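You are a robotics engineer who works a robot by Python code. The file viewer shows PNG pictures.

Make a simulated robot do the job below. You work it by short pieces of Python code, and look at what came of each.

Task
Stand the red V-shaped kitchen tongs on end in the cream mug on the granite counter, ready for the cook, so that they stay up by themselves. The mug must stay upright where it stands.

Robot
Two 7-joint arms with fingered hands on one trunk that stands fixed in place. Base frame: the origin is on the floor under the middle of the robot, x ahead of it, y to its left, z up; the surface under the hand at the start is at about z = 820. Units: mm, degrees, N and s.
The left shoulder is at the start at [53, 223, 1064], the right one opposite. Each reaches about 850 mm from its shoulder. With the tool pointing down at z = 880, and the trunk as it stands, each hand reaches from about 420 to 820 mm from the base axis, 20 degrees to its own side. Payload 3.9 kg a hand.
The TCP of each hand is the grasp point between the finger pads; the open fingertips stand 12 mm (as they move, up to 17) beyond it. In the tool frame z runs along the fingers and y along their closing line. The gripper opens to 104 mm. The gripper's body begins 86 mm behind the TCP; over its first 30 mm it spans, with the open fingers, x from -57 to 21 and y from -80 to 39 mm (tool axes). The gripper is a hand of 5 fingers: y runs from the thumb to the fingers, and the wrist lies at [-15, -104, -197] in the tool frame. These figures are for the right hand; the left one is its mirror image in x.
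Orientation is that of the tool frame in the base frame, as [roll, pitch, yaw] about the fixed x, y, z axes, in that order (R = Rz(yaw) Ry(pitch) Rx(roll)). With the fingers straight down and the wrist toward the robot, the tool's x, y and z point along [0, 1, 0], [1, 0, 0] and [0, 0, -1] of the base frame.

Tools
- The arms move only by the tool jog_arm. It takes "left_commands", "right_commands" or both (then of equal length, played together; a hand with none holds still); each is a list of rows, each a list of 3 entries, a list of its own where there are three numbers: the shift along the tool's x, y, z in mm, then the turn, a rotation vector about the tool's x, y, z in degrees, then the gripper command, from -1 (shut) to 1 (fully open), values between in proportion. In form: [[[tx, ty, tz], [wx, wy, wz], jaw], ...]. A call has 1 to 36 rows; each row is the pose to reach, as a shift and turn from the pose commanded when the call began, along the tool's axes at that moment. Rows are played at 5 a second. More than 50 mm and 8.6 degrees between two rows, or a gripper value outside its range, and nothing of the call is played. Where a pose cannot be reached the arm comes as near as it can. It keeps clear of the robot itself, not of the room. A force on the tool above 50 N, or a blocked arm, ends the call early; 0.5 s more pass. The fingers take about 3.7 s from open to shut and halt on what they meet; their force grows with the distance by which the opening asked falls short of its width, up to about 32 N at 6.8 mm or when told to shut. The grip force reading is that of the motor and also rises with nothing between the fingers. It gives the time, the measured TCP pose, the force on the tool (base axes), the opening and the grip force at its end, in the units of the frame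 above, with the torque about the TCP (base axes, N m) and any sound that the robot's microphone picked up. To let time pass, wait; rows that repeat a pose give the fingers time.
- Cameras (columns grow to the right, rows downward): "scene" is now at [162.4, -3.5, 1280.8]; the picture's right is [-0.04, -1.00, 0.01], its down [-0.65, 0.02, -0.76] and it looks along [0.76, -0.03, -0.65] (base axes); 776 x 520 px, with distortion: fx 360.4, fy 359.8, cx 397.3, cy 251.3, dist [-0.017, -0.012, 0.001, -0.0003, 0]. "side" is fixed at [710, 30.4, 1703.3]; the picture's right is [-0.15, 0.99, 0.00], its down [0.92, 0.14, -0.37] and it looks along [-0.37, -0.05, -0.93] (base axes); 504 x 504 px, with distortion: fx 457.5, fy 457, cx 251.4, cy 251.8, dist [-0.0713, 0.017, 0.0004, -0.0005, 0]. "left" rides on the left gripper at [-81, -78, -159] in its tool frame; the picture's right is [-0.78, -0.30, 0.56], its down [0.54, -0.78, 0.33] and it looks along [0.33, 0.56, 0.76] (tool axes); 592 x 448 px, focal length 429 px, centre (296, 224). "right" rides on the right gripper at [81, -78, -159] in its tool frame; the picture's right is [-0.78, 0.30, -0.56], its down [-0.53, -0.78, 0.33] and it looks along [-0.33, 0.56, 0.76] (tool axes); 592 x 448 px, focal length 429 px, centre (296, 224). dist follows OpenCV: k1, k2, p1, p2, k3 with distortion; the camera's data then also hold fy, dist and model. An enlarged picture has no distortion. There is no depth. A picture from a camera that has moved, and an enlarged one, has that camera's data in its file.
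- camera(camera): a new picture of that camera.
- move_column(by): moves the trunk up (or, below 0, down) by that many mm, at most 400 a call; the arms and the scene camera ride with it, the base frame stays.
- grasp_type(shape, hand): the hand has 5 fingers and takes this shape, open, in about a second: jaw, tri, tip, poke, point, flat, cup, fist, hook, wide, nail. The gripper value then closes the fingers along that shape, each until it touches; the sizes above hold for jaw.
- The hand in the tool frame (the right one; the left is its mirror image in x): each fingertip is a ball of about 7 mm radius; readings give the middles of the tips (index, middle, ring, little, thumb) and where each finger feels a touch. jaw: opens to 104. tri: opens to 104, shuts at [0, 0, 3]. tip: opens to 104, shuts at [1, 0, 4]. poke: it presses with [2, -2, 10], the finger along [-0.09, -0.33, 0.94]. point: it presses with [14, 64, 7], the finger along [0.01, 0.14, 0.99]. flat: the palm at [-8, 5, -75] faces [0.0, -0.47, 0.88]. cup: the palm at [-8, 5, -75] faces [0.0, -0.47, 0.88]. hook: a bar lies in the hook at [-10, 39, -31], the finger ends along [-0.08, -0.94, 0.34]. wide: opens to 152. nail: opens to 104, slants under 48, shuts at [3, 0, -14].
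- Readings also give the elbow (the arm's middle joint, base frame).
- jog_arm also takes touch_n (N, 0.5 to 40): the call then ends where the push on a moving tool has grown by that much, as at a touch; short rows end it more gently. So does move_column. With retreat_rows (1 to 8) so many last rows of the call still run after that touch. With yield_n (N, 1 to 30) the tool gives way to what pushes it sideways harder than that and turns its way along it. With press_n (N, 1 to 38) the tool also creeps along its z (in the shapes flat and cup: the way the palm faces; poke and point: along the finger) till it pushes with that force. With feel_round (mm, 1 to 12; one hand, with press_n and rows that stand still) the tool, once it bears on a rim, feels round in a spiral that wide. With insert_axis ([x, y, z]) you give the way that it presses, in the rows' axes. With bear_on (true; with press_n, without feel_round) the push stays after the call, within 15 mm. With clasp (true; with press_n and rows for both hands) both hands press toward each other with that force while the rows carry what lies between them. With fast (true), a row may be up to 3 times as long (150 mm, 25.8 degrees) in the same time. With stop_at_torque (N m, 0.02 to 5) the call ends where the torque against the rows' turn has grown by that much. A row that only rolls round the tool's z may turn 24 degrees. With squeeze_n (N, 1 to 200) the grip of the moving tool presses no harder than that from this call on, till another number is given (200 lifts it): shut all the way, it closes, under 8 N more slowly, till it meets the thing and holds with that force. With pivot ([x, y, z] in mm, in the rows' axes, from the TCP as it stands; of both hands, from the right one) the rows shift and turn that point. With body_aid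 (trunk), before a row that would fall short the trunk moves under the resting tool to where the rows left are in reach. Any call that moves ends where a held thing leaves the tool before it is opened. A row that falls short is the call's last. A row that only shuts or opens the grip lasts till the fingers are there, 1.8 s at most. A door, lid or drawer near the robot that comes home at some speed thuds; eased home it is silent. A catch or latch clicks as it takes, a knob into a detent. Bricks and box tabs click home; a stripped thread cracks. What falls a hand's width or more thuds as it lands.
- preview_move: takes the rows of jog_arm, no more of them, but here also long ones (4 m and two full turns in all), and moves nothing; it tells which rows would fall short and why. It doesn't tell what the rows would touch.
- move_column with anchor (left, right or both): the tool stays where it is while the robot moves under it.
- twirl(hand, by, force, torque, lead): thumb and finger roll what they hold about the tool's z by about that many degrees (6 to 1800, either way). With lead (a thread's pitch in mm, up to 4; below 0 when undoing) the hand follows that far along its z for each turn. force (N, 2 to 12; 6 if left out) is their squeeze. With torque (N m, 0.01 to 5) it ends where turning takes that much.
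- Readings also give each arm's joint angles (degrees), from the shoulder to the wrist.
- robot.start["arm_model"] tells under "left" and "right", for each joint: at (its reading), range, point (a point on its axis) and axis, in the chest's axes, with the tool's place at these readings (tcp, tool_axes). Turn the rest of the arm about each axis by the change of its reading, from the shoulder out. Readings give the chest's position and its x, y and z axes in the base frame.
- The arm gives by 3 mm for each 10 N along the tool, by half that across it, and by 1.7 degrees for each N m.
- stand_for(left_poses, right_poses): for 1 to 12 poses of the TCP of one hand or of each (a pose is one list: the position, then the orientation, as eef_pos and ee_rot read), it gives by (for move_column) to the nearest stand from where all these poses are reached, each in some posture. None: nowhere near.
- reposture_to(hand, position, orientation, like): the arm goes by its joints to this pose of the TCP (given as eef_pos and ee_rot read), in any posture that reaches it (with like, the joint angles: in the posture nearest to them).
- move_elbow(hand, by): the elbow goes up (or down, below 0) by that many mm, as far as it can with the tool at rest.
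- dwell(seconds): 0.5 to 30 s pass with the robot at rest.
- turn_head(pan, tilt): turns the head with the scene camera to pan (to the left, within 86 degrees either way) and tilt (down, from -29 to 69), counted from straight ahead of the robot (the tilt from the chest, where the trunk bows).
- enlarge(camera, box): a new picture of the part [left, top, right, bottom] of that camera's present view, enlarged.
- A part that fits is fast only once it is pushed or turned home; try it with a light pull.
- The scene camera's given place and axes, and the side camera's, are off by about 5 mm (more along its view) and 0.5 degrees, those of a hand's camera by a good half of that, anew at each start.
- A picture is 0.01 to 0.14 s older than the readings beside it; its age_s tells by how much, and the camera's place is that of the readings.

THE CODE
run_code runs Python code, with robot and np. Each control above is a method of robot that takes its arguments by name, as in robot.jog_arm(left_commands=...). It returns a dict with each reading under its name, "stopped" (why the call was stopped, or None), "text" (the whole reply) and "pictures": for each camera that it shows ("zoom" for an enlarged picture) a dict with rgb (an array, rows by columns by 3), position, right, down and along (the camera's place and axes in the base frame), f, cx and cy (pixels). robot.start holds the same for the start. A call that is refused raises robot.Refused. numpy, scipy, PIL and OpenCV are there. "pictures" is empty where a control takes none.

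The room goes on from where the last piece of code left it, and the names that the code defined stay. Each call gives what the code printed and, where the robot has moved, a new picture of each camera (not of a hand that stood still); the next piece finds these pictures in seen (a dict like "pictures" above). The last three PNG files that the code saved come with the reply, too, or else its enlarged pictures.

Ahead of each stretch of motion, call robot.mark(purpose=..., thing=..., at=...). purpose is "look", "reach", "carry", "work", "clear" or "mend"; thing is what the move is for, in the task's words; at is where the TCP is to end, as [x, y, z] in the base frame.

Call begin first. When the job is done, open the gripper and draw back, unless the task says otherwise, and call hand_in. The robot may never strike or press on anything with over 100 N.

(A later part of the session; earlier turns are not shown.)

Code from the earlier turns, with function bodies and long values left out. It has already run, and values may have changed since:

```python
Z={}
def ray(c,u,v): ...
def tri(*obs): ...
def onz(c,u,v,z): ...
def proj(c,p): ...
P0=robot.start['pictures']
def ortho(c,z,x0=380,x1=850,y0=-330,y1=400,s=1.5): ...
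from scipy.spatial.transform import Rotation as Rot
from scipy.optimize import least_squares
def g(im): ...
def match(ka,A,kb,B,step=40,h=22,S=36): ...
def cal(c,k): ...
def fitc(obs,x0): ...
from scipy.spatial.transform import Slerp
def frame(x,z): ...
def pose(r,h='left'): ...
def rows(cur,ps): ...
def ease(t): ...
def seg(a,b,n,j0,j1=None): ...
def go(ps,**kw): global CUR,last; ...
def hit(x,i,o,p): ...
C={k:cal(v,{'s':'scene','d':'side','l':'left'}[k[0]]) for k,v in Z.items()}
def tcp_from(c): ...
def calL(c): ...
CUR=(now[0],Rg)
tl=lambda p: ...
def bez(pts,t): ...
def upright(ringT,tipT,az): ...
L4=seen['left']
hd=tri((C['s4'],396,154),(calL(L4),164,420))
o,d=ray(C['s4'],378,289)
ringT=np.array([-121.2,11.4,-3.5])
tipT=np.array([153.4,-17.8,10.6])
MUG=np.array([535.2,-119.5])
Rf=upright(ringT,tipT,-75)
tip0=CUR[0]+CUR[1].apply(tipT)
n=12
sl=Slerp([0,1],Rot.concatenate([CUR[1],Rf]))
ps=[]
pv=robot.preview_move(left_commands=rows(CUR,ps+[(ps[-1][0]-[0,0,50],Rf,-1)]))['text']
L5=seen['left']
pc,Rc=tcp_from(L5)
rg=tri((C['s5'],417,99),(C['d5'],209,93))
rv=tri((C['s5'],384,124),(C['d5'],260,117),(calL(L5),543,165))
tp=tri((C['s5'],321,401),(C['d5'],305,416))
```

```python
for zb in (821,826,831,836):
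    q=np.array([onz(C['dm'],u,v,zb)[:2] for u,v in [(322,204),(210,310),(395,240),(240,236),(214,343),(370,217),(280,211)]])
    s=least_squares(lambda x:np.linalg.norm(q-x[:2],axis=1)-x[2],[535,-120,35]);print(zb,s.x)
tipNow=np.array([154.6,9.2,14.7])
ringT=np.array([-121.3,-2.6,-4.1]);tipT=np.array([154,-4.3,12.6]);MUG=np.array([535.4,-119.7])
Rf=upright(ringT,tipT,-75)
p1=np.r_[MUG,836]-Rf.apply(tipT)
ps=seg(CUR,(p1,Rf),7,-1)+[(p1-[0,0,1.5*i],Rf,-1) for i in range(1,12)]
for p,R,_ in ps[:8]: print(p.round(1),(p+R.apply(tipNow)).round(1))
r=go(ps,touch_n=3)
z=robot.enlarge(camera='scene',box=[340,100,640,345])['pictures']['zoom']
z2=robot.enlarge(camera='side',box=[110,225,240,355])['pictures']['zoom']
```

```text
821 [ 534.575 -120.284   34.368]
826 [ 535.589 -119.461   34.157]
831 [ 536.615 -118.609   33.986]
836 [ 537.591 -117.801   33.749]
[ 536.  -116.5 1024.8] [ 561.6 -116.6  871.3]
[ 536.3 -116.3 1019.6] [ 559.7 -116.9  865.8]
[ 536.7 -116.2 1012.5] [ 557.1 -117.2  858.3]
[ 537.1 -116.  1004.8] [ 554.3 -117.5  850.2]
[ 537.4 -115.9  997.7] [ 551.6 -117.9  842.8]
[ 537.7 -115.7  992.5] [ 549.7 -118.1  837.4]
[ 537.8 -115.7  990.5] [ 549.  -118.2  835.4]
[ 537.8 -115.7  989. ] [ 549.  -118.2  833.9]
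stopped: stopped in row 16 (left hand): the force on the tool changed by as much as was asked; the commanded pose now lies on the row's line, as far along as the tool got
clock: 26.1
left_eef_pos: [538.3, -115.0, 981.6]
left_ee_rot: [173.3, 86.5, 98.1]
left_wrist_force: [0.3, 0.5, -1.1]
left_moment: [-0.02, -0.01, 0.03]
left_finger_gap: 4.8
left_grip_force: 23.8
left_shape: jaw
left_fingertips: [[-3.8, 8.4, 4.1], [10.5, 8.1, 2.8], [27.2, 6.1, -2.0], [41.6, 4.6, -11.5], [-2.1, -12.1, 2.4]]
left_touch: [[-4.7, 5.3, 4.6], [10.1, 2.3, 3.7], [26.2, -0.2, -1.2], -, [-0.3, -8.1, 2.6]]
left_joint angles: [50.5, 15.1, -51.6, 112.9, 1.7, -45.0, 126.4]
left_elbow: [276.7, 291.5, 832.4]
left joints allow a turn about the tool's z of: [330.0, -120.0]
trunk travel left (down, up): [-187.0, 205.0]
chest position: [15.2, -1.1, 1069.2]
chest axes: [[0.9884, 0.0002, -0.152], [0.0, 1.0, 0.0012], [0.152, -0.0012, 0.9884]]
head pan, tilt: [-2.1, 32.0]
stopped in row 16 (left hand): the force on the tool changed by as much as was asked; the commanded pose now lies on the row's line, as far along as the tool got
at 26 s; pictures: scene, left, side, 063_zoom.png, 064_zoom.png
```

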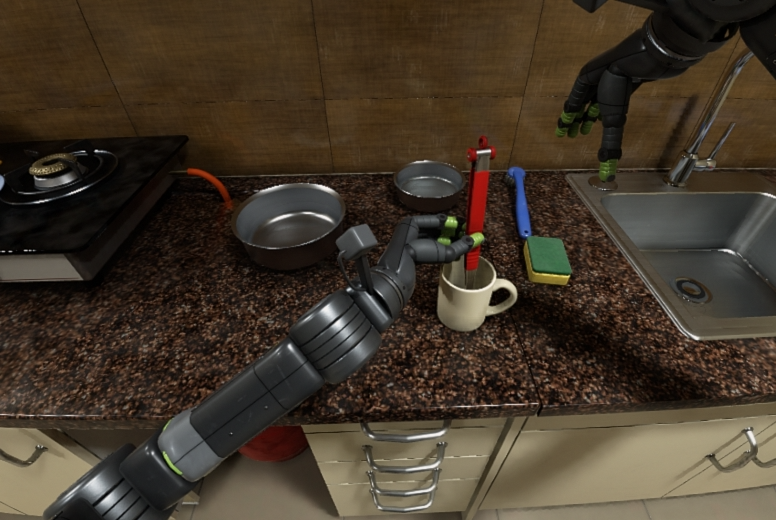

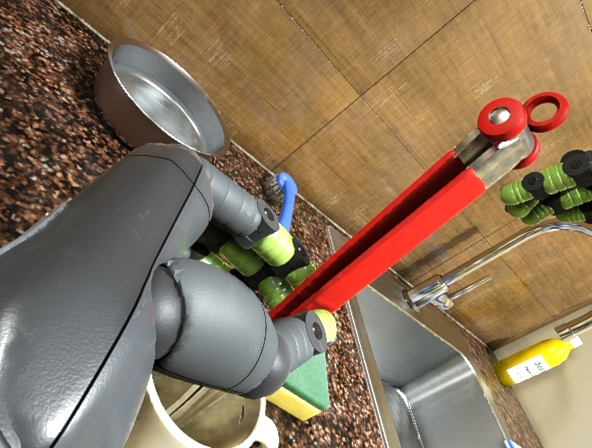

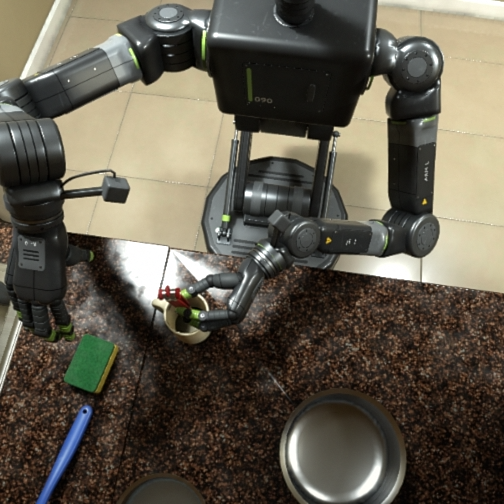

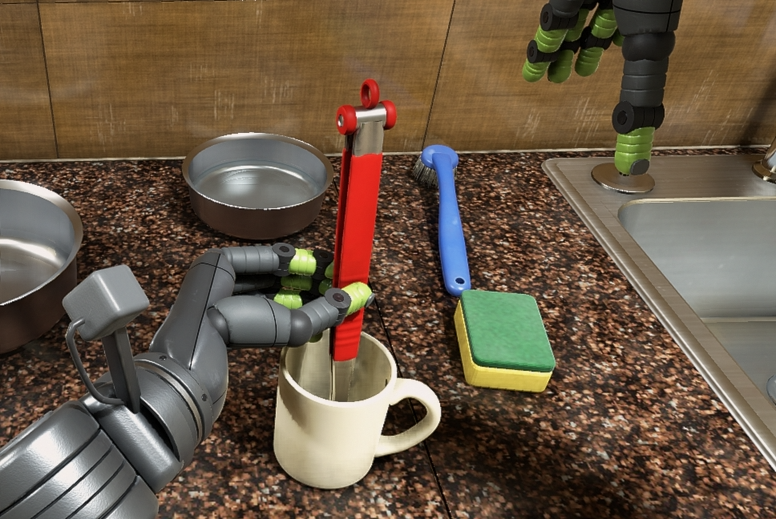

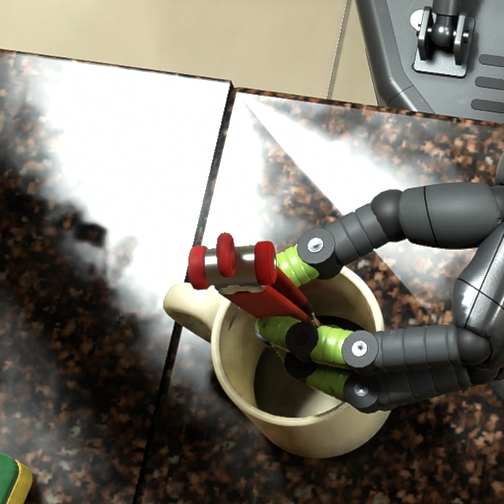

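```python
zz=np.array([np.cos(np.radians(-75)),np.sin(np.radians(-75)),0])
back=CUR[0]-170*zz+[0,0,45]
robot.mark(purpose='clear',thing='red tongs',at=back.tolist())
r=go([(CUR[0],CUR[1],j) for j in np.linspace(-.72,.45,10)])
z=robot.enlarge(camera='scene',box=[340,100,640,345])['pictures']['zoom']
z2=robot.enlarge(camera='side',box=[110,225,240,355])['pictures']['zoom']
```

```text
stopped: None
clock: 30.1
left_eef_pos: [538.1, -114.8, 981.7]
left_ee_rot: [173.1, 86.6, 97.9]
left_wrist_force: [-0.1, 0.1, 0.7]
left_mean force: [-0.05, -0.05, -0.27]
left_moment: [0.01, -0.01, 0.02]
left_finger_gap: 76.9
left_grip_force: 0.1
left_shape: jaw
left_fingertips: [[-6.5, 45.6, 3.5], [10.9, 44.6, 4.9], [28.7, 45.0, 0.3], [41.9, 42.7, -13.3], [0.2, -44.9, 2.7]]
left_joint angles: [50.4, 15.1, -51.6, 112.8, 1.7, -44.9, 126.4]
left_elbow: [276.7, 291.5, 832.4]
left joints allow a turn about the tool's z of: [330.0, -120.0]
trunk travel left (down, up): [-187.0, 205.0]
chest position: [14.9, -1.0, 1069.2]
chest axes: [[0.9884, 0.0002, -0.1517], [0.0, 1.0, 0.0011], [0.1517, -0.0011, 0.9884]]
head pan, tilt: [-2.1, 32.0]
at 30 s; pictures: scene, left, side, 067_zoom.png, 068_zoom.png
```

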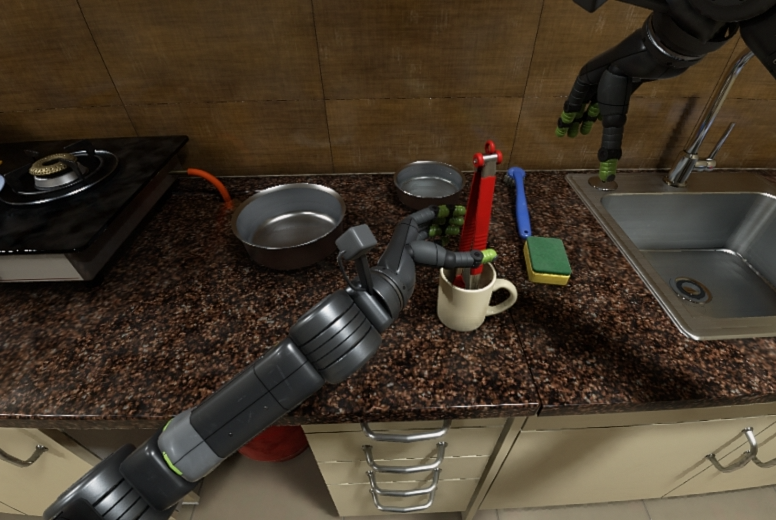

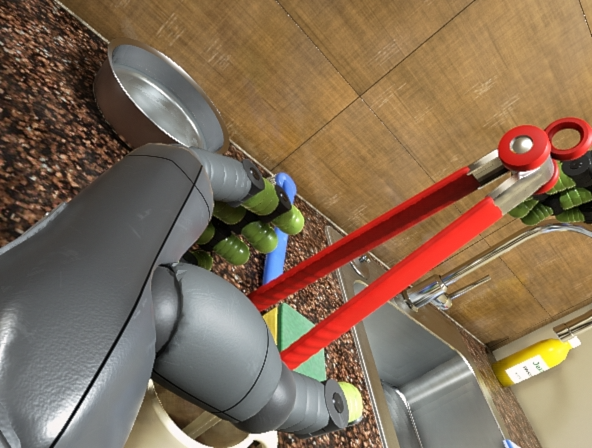

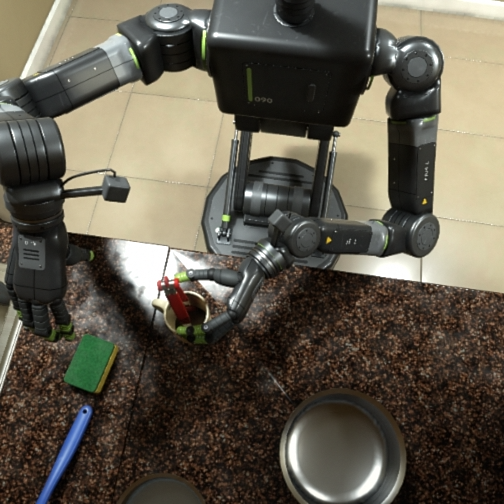

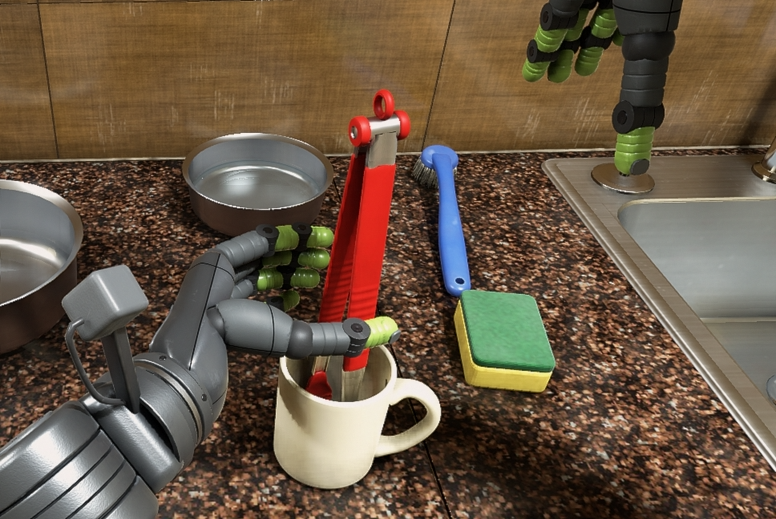

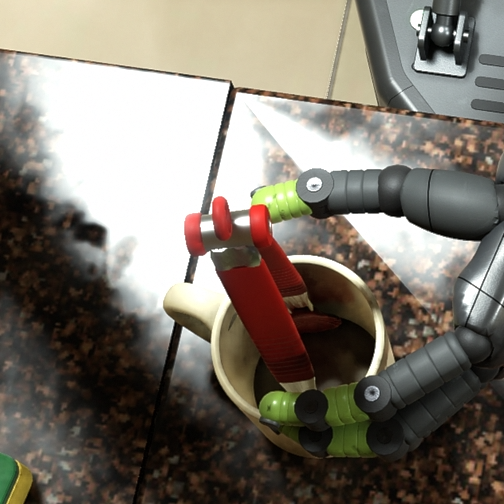

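```python
ps=seg(CUR,(back,CUR[1]),10,.5,1)
pv=robot.preview_move(left_commands=rows(CUR,ps))['text'];print(pv)
assert 'every row' in pv
r=go(ps)
a=robot.enlarge(camera='scene',box=[340,100,640,345])['pictures']['zoom']
robot.dwell(seconds=2)
b=robot.enlarge(camera='scene',box=[340,100,640,345])['pictures']['zoom']
z2=robot.enlarge(camera='side',box=[110,225,240,355])['pictures']['zoom']
```

```text
every row is in reach
left fingertips at the last pose, as now bent (base frame): [[537.0, 56.0, 1033.0], [536.0, 57.0, 1016.0], [536.0, 62.0, 999.0], [530.0, 75.0, 986.0], [450.0, 34.0, 1026.0]]
stopped: None
clock: 33.2
left_eef_pos: [492.5, 48.2, 1027.1]
left_ee_rot: [176.3, 86.6, 101.2]
left_wrist_force: [0.9, 0.6, 0.4]
left_moment: [0.02, -0.02, 0.04]
left_finger_gap: 103.2
left_grip_force: 0.1
left_shape: jaw
left_fingertips: [[-5.7, 57.2, 3.6], [10.8, 59.5, 4.2], [28.2, 59.6, -0.3], [42.0, 53.5, -17.9], [0.1, -59.1, 1.6]]
left_joint angles: [47.8, 46.9, -39.3, 133.1, 23.3, -40.2, 128.4]
left_elbow: [212.0, 453.5, 890.8]
left joints allow a turn about the tool's z of: [360.0, -100.0]
trunk travel left (down, up): [-187.0, 205.0]
chest position: [15.8, -0.1, 1069.6]
chest axes: [[0.9884, 0.0, -0.152], [0.0, 1.0, 0.0002], [0.152, -0.0002, 0.9884]]
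head pan, tilt: [-2.1, 32.0]
at 35 s; pictures: scene, left, side, 072_zoom.png, 074_zoom.png, 075_zoom.png
```

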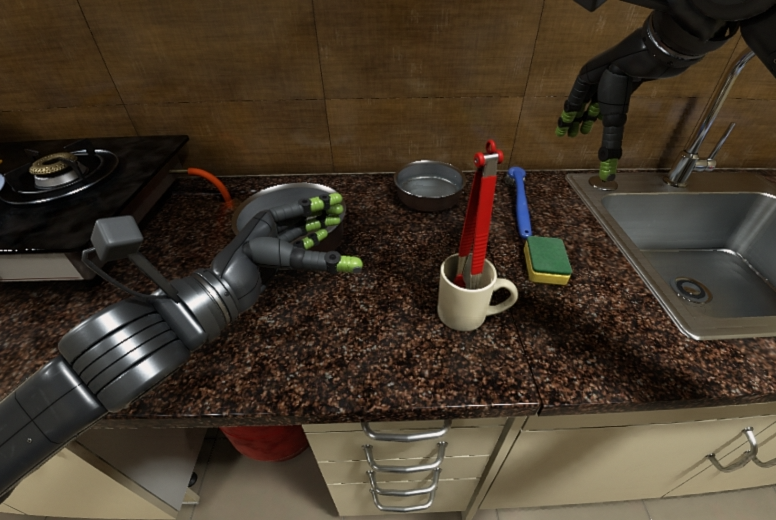

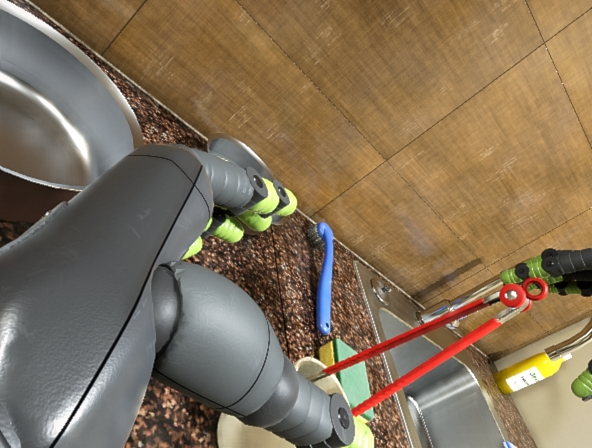

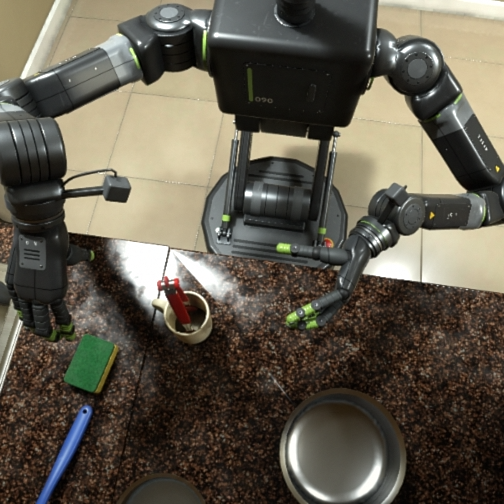

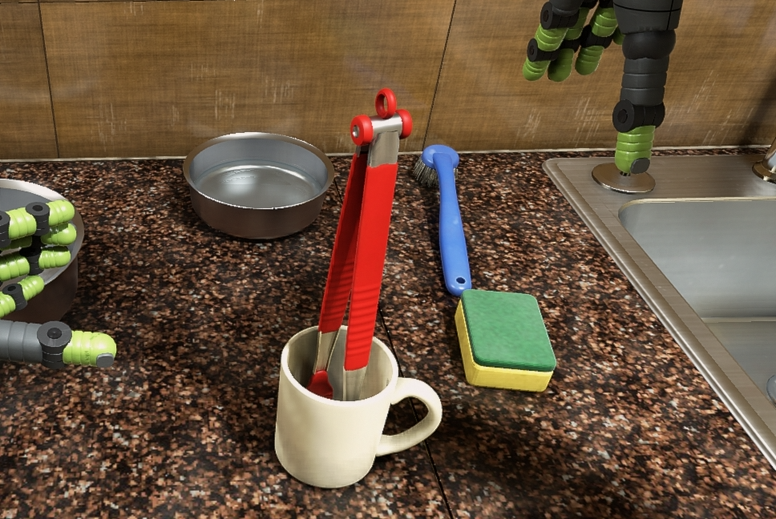

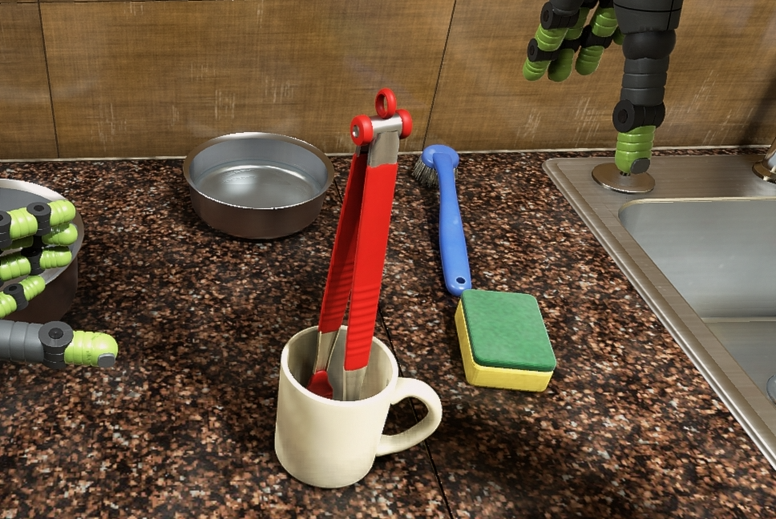

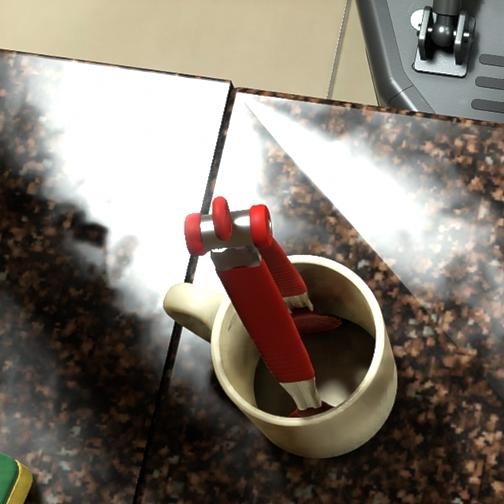

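Request:
hand_in()

```text
Handed in.
```

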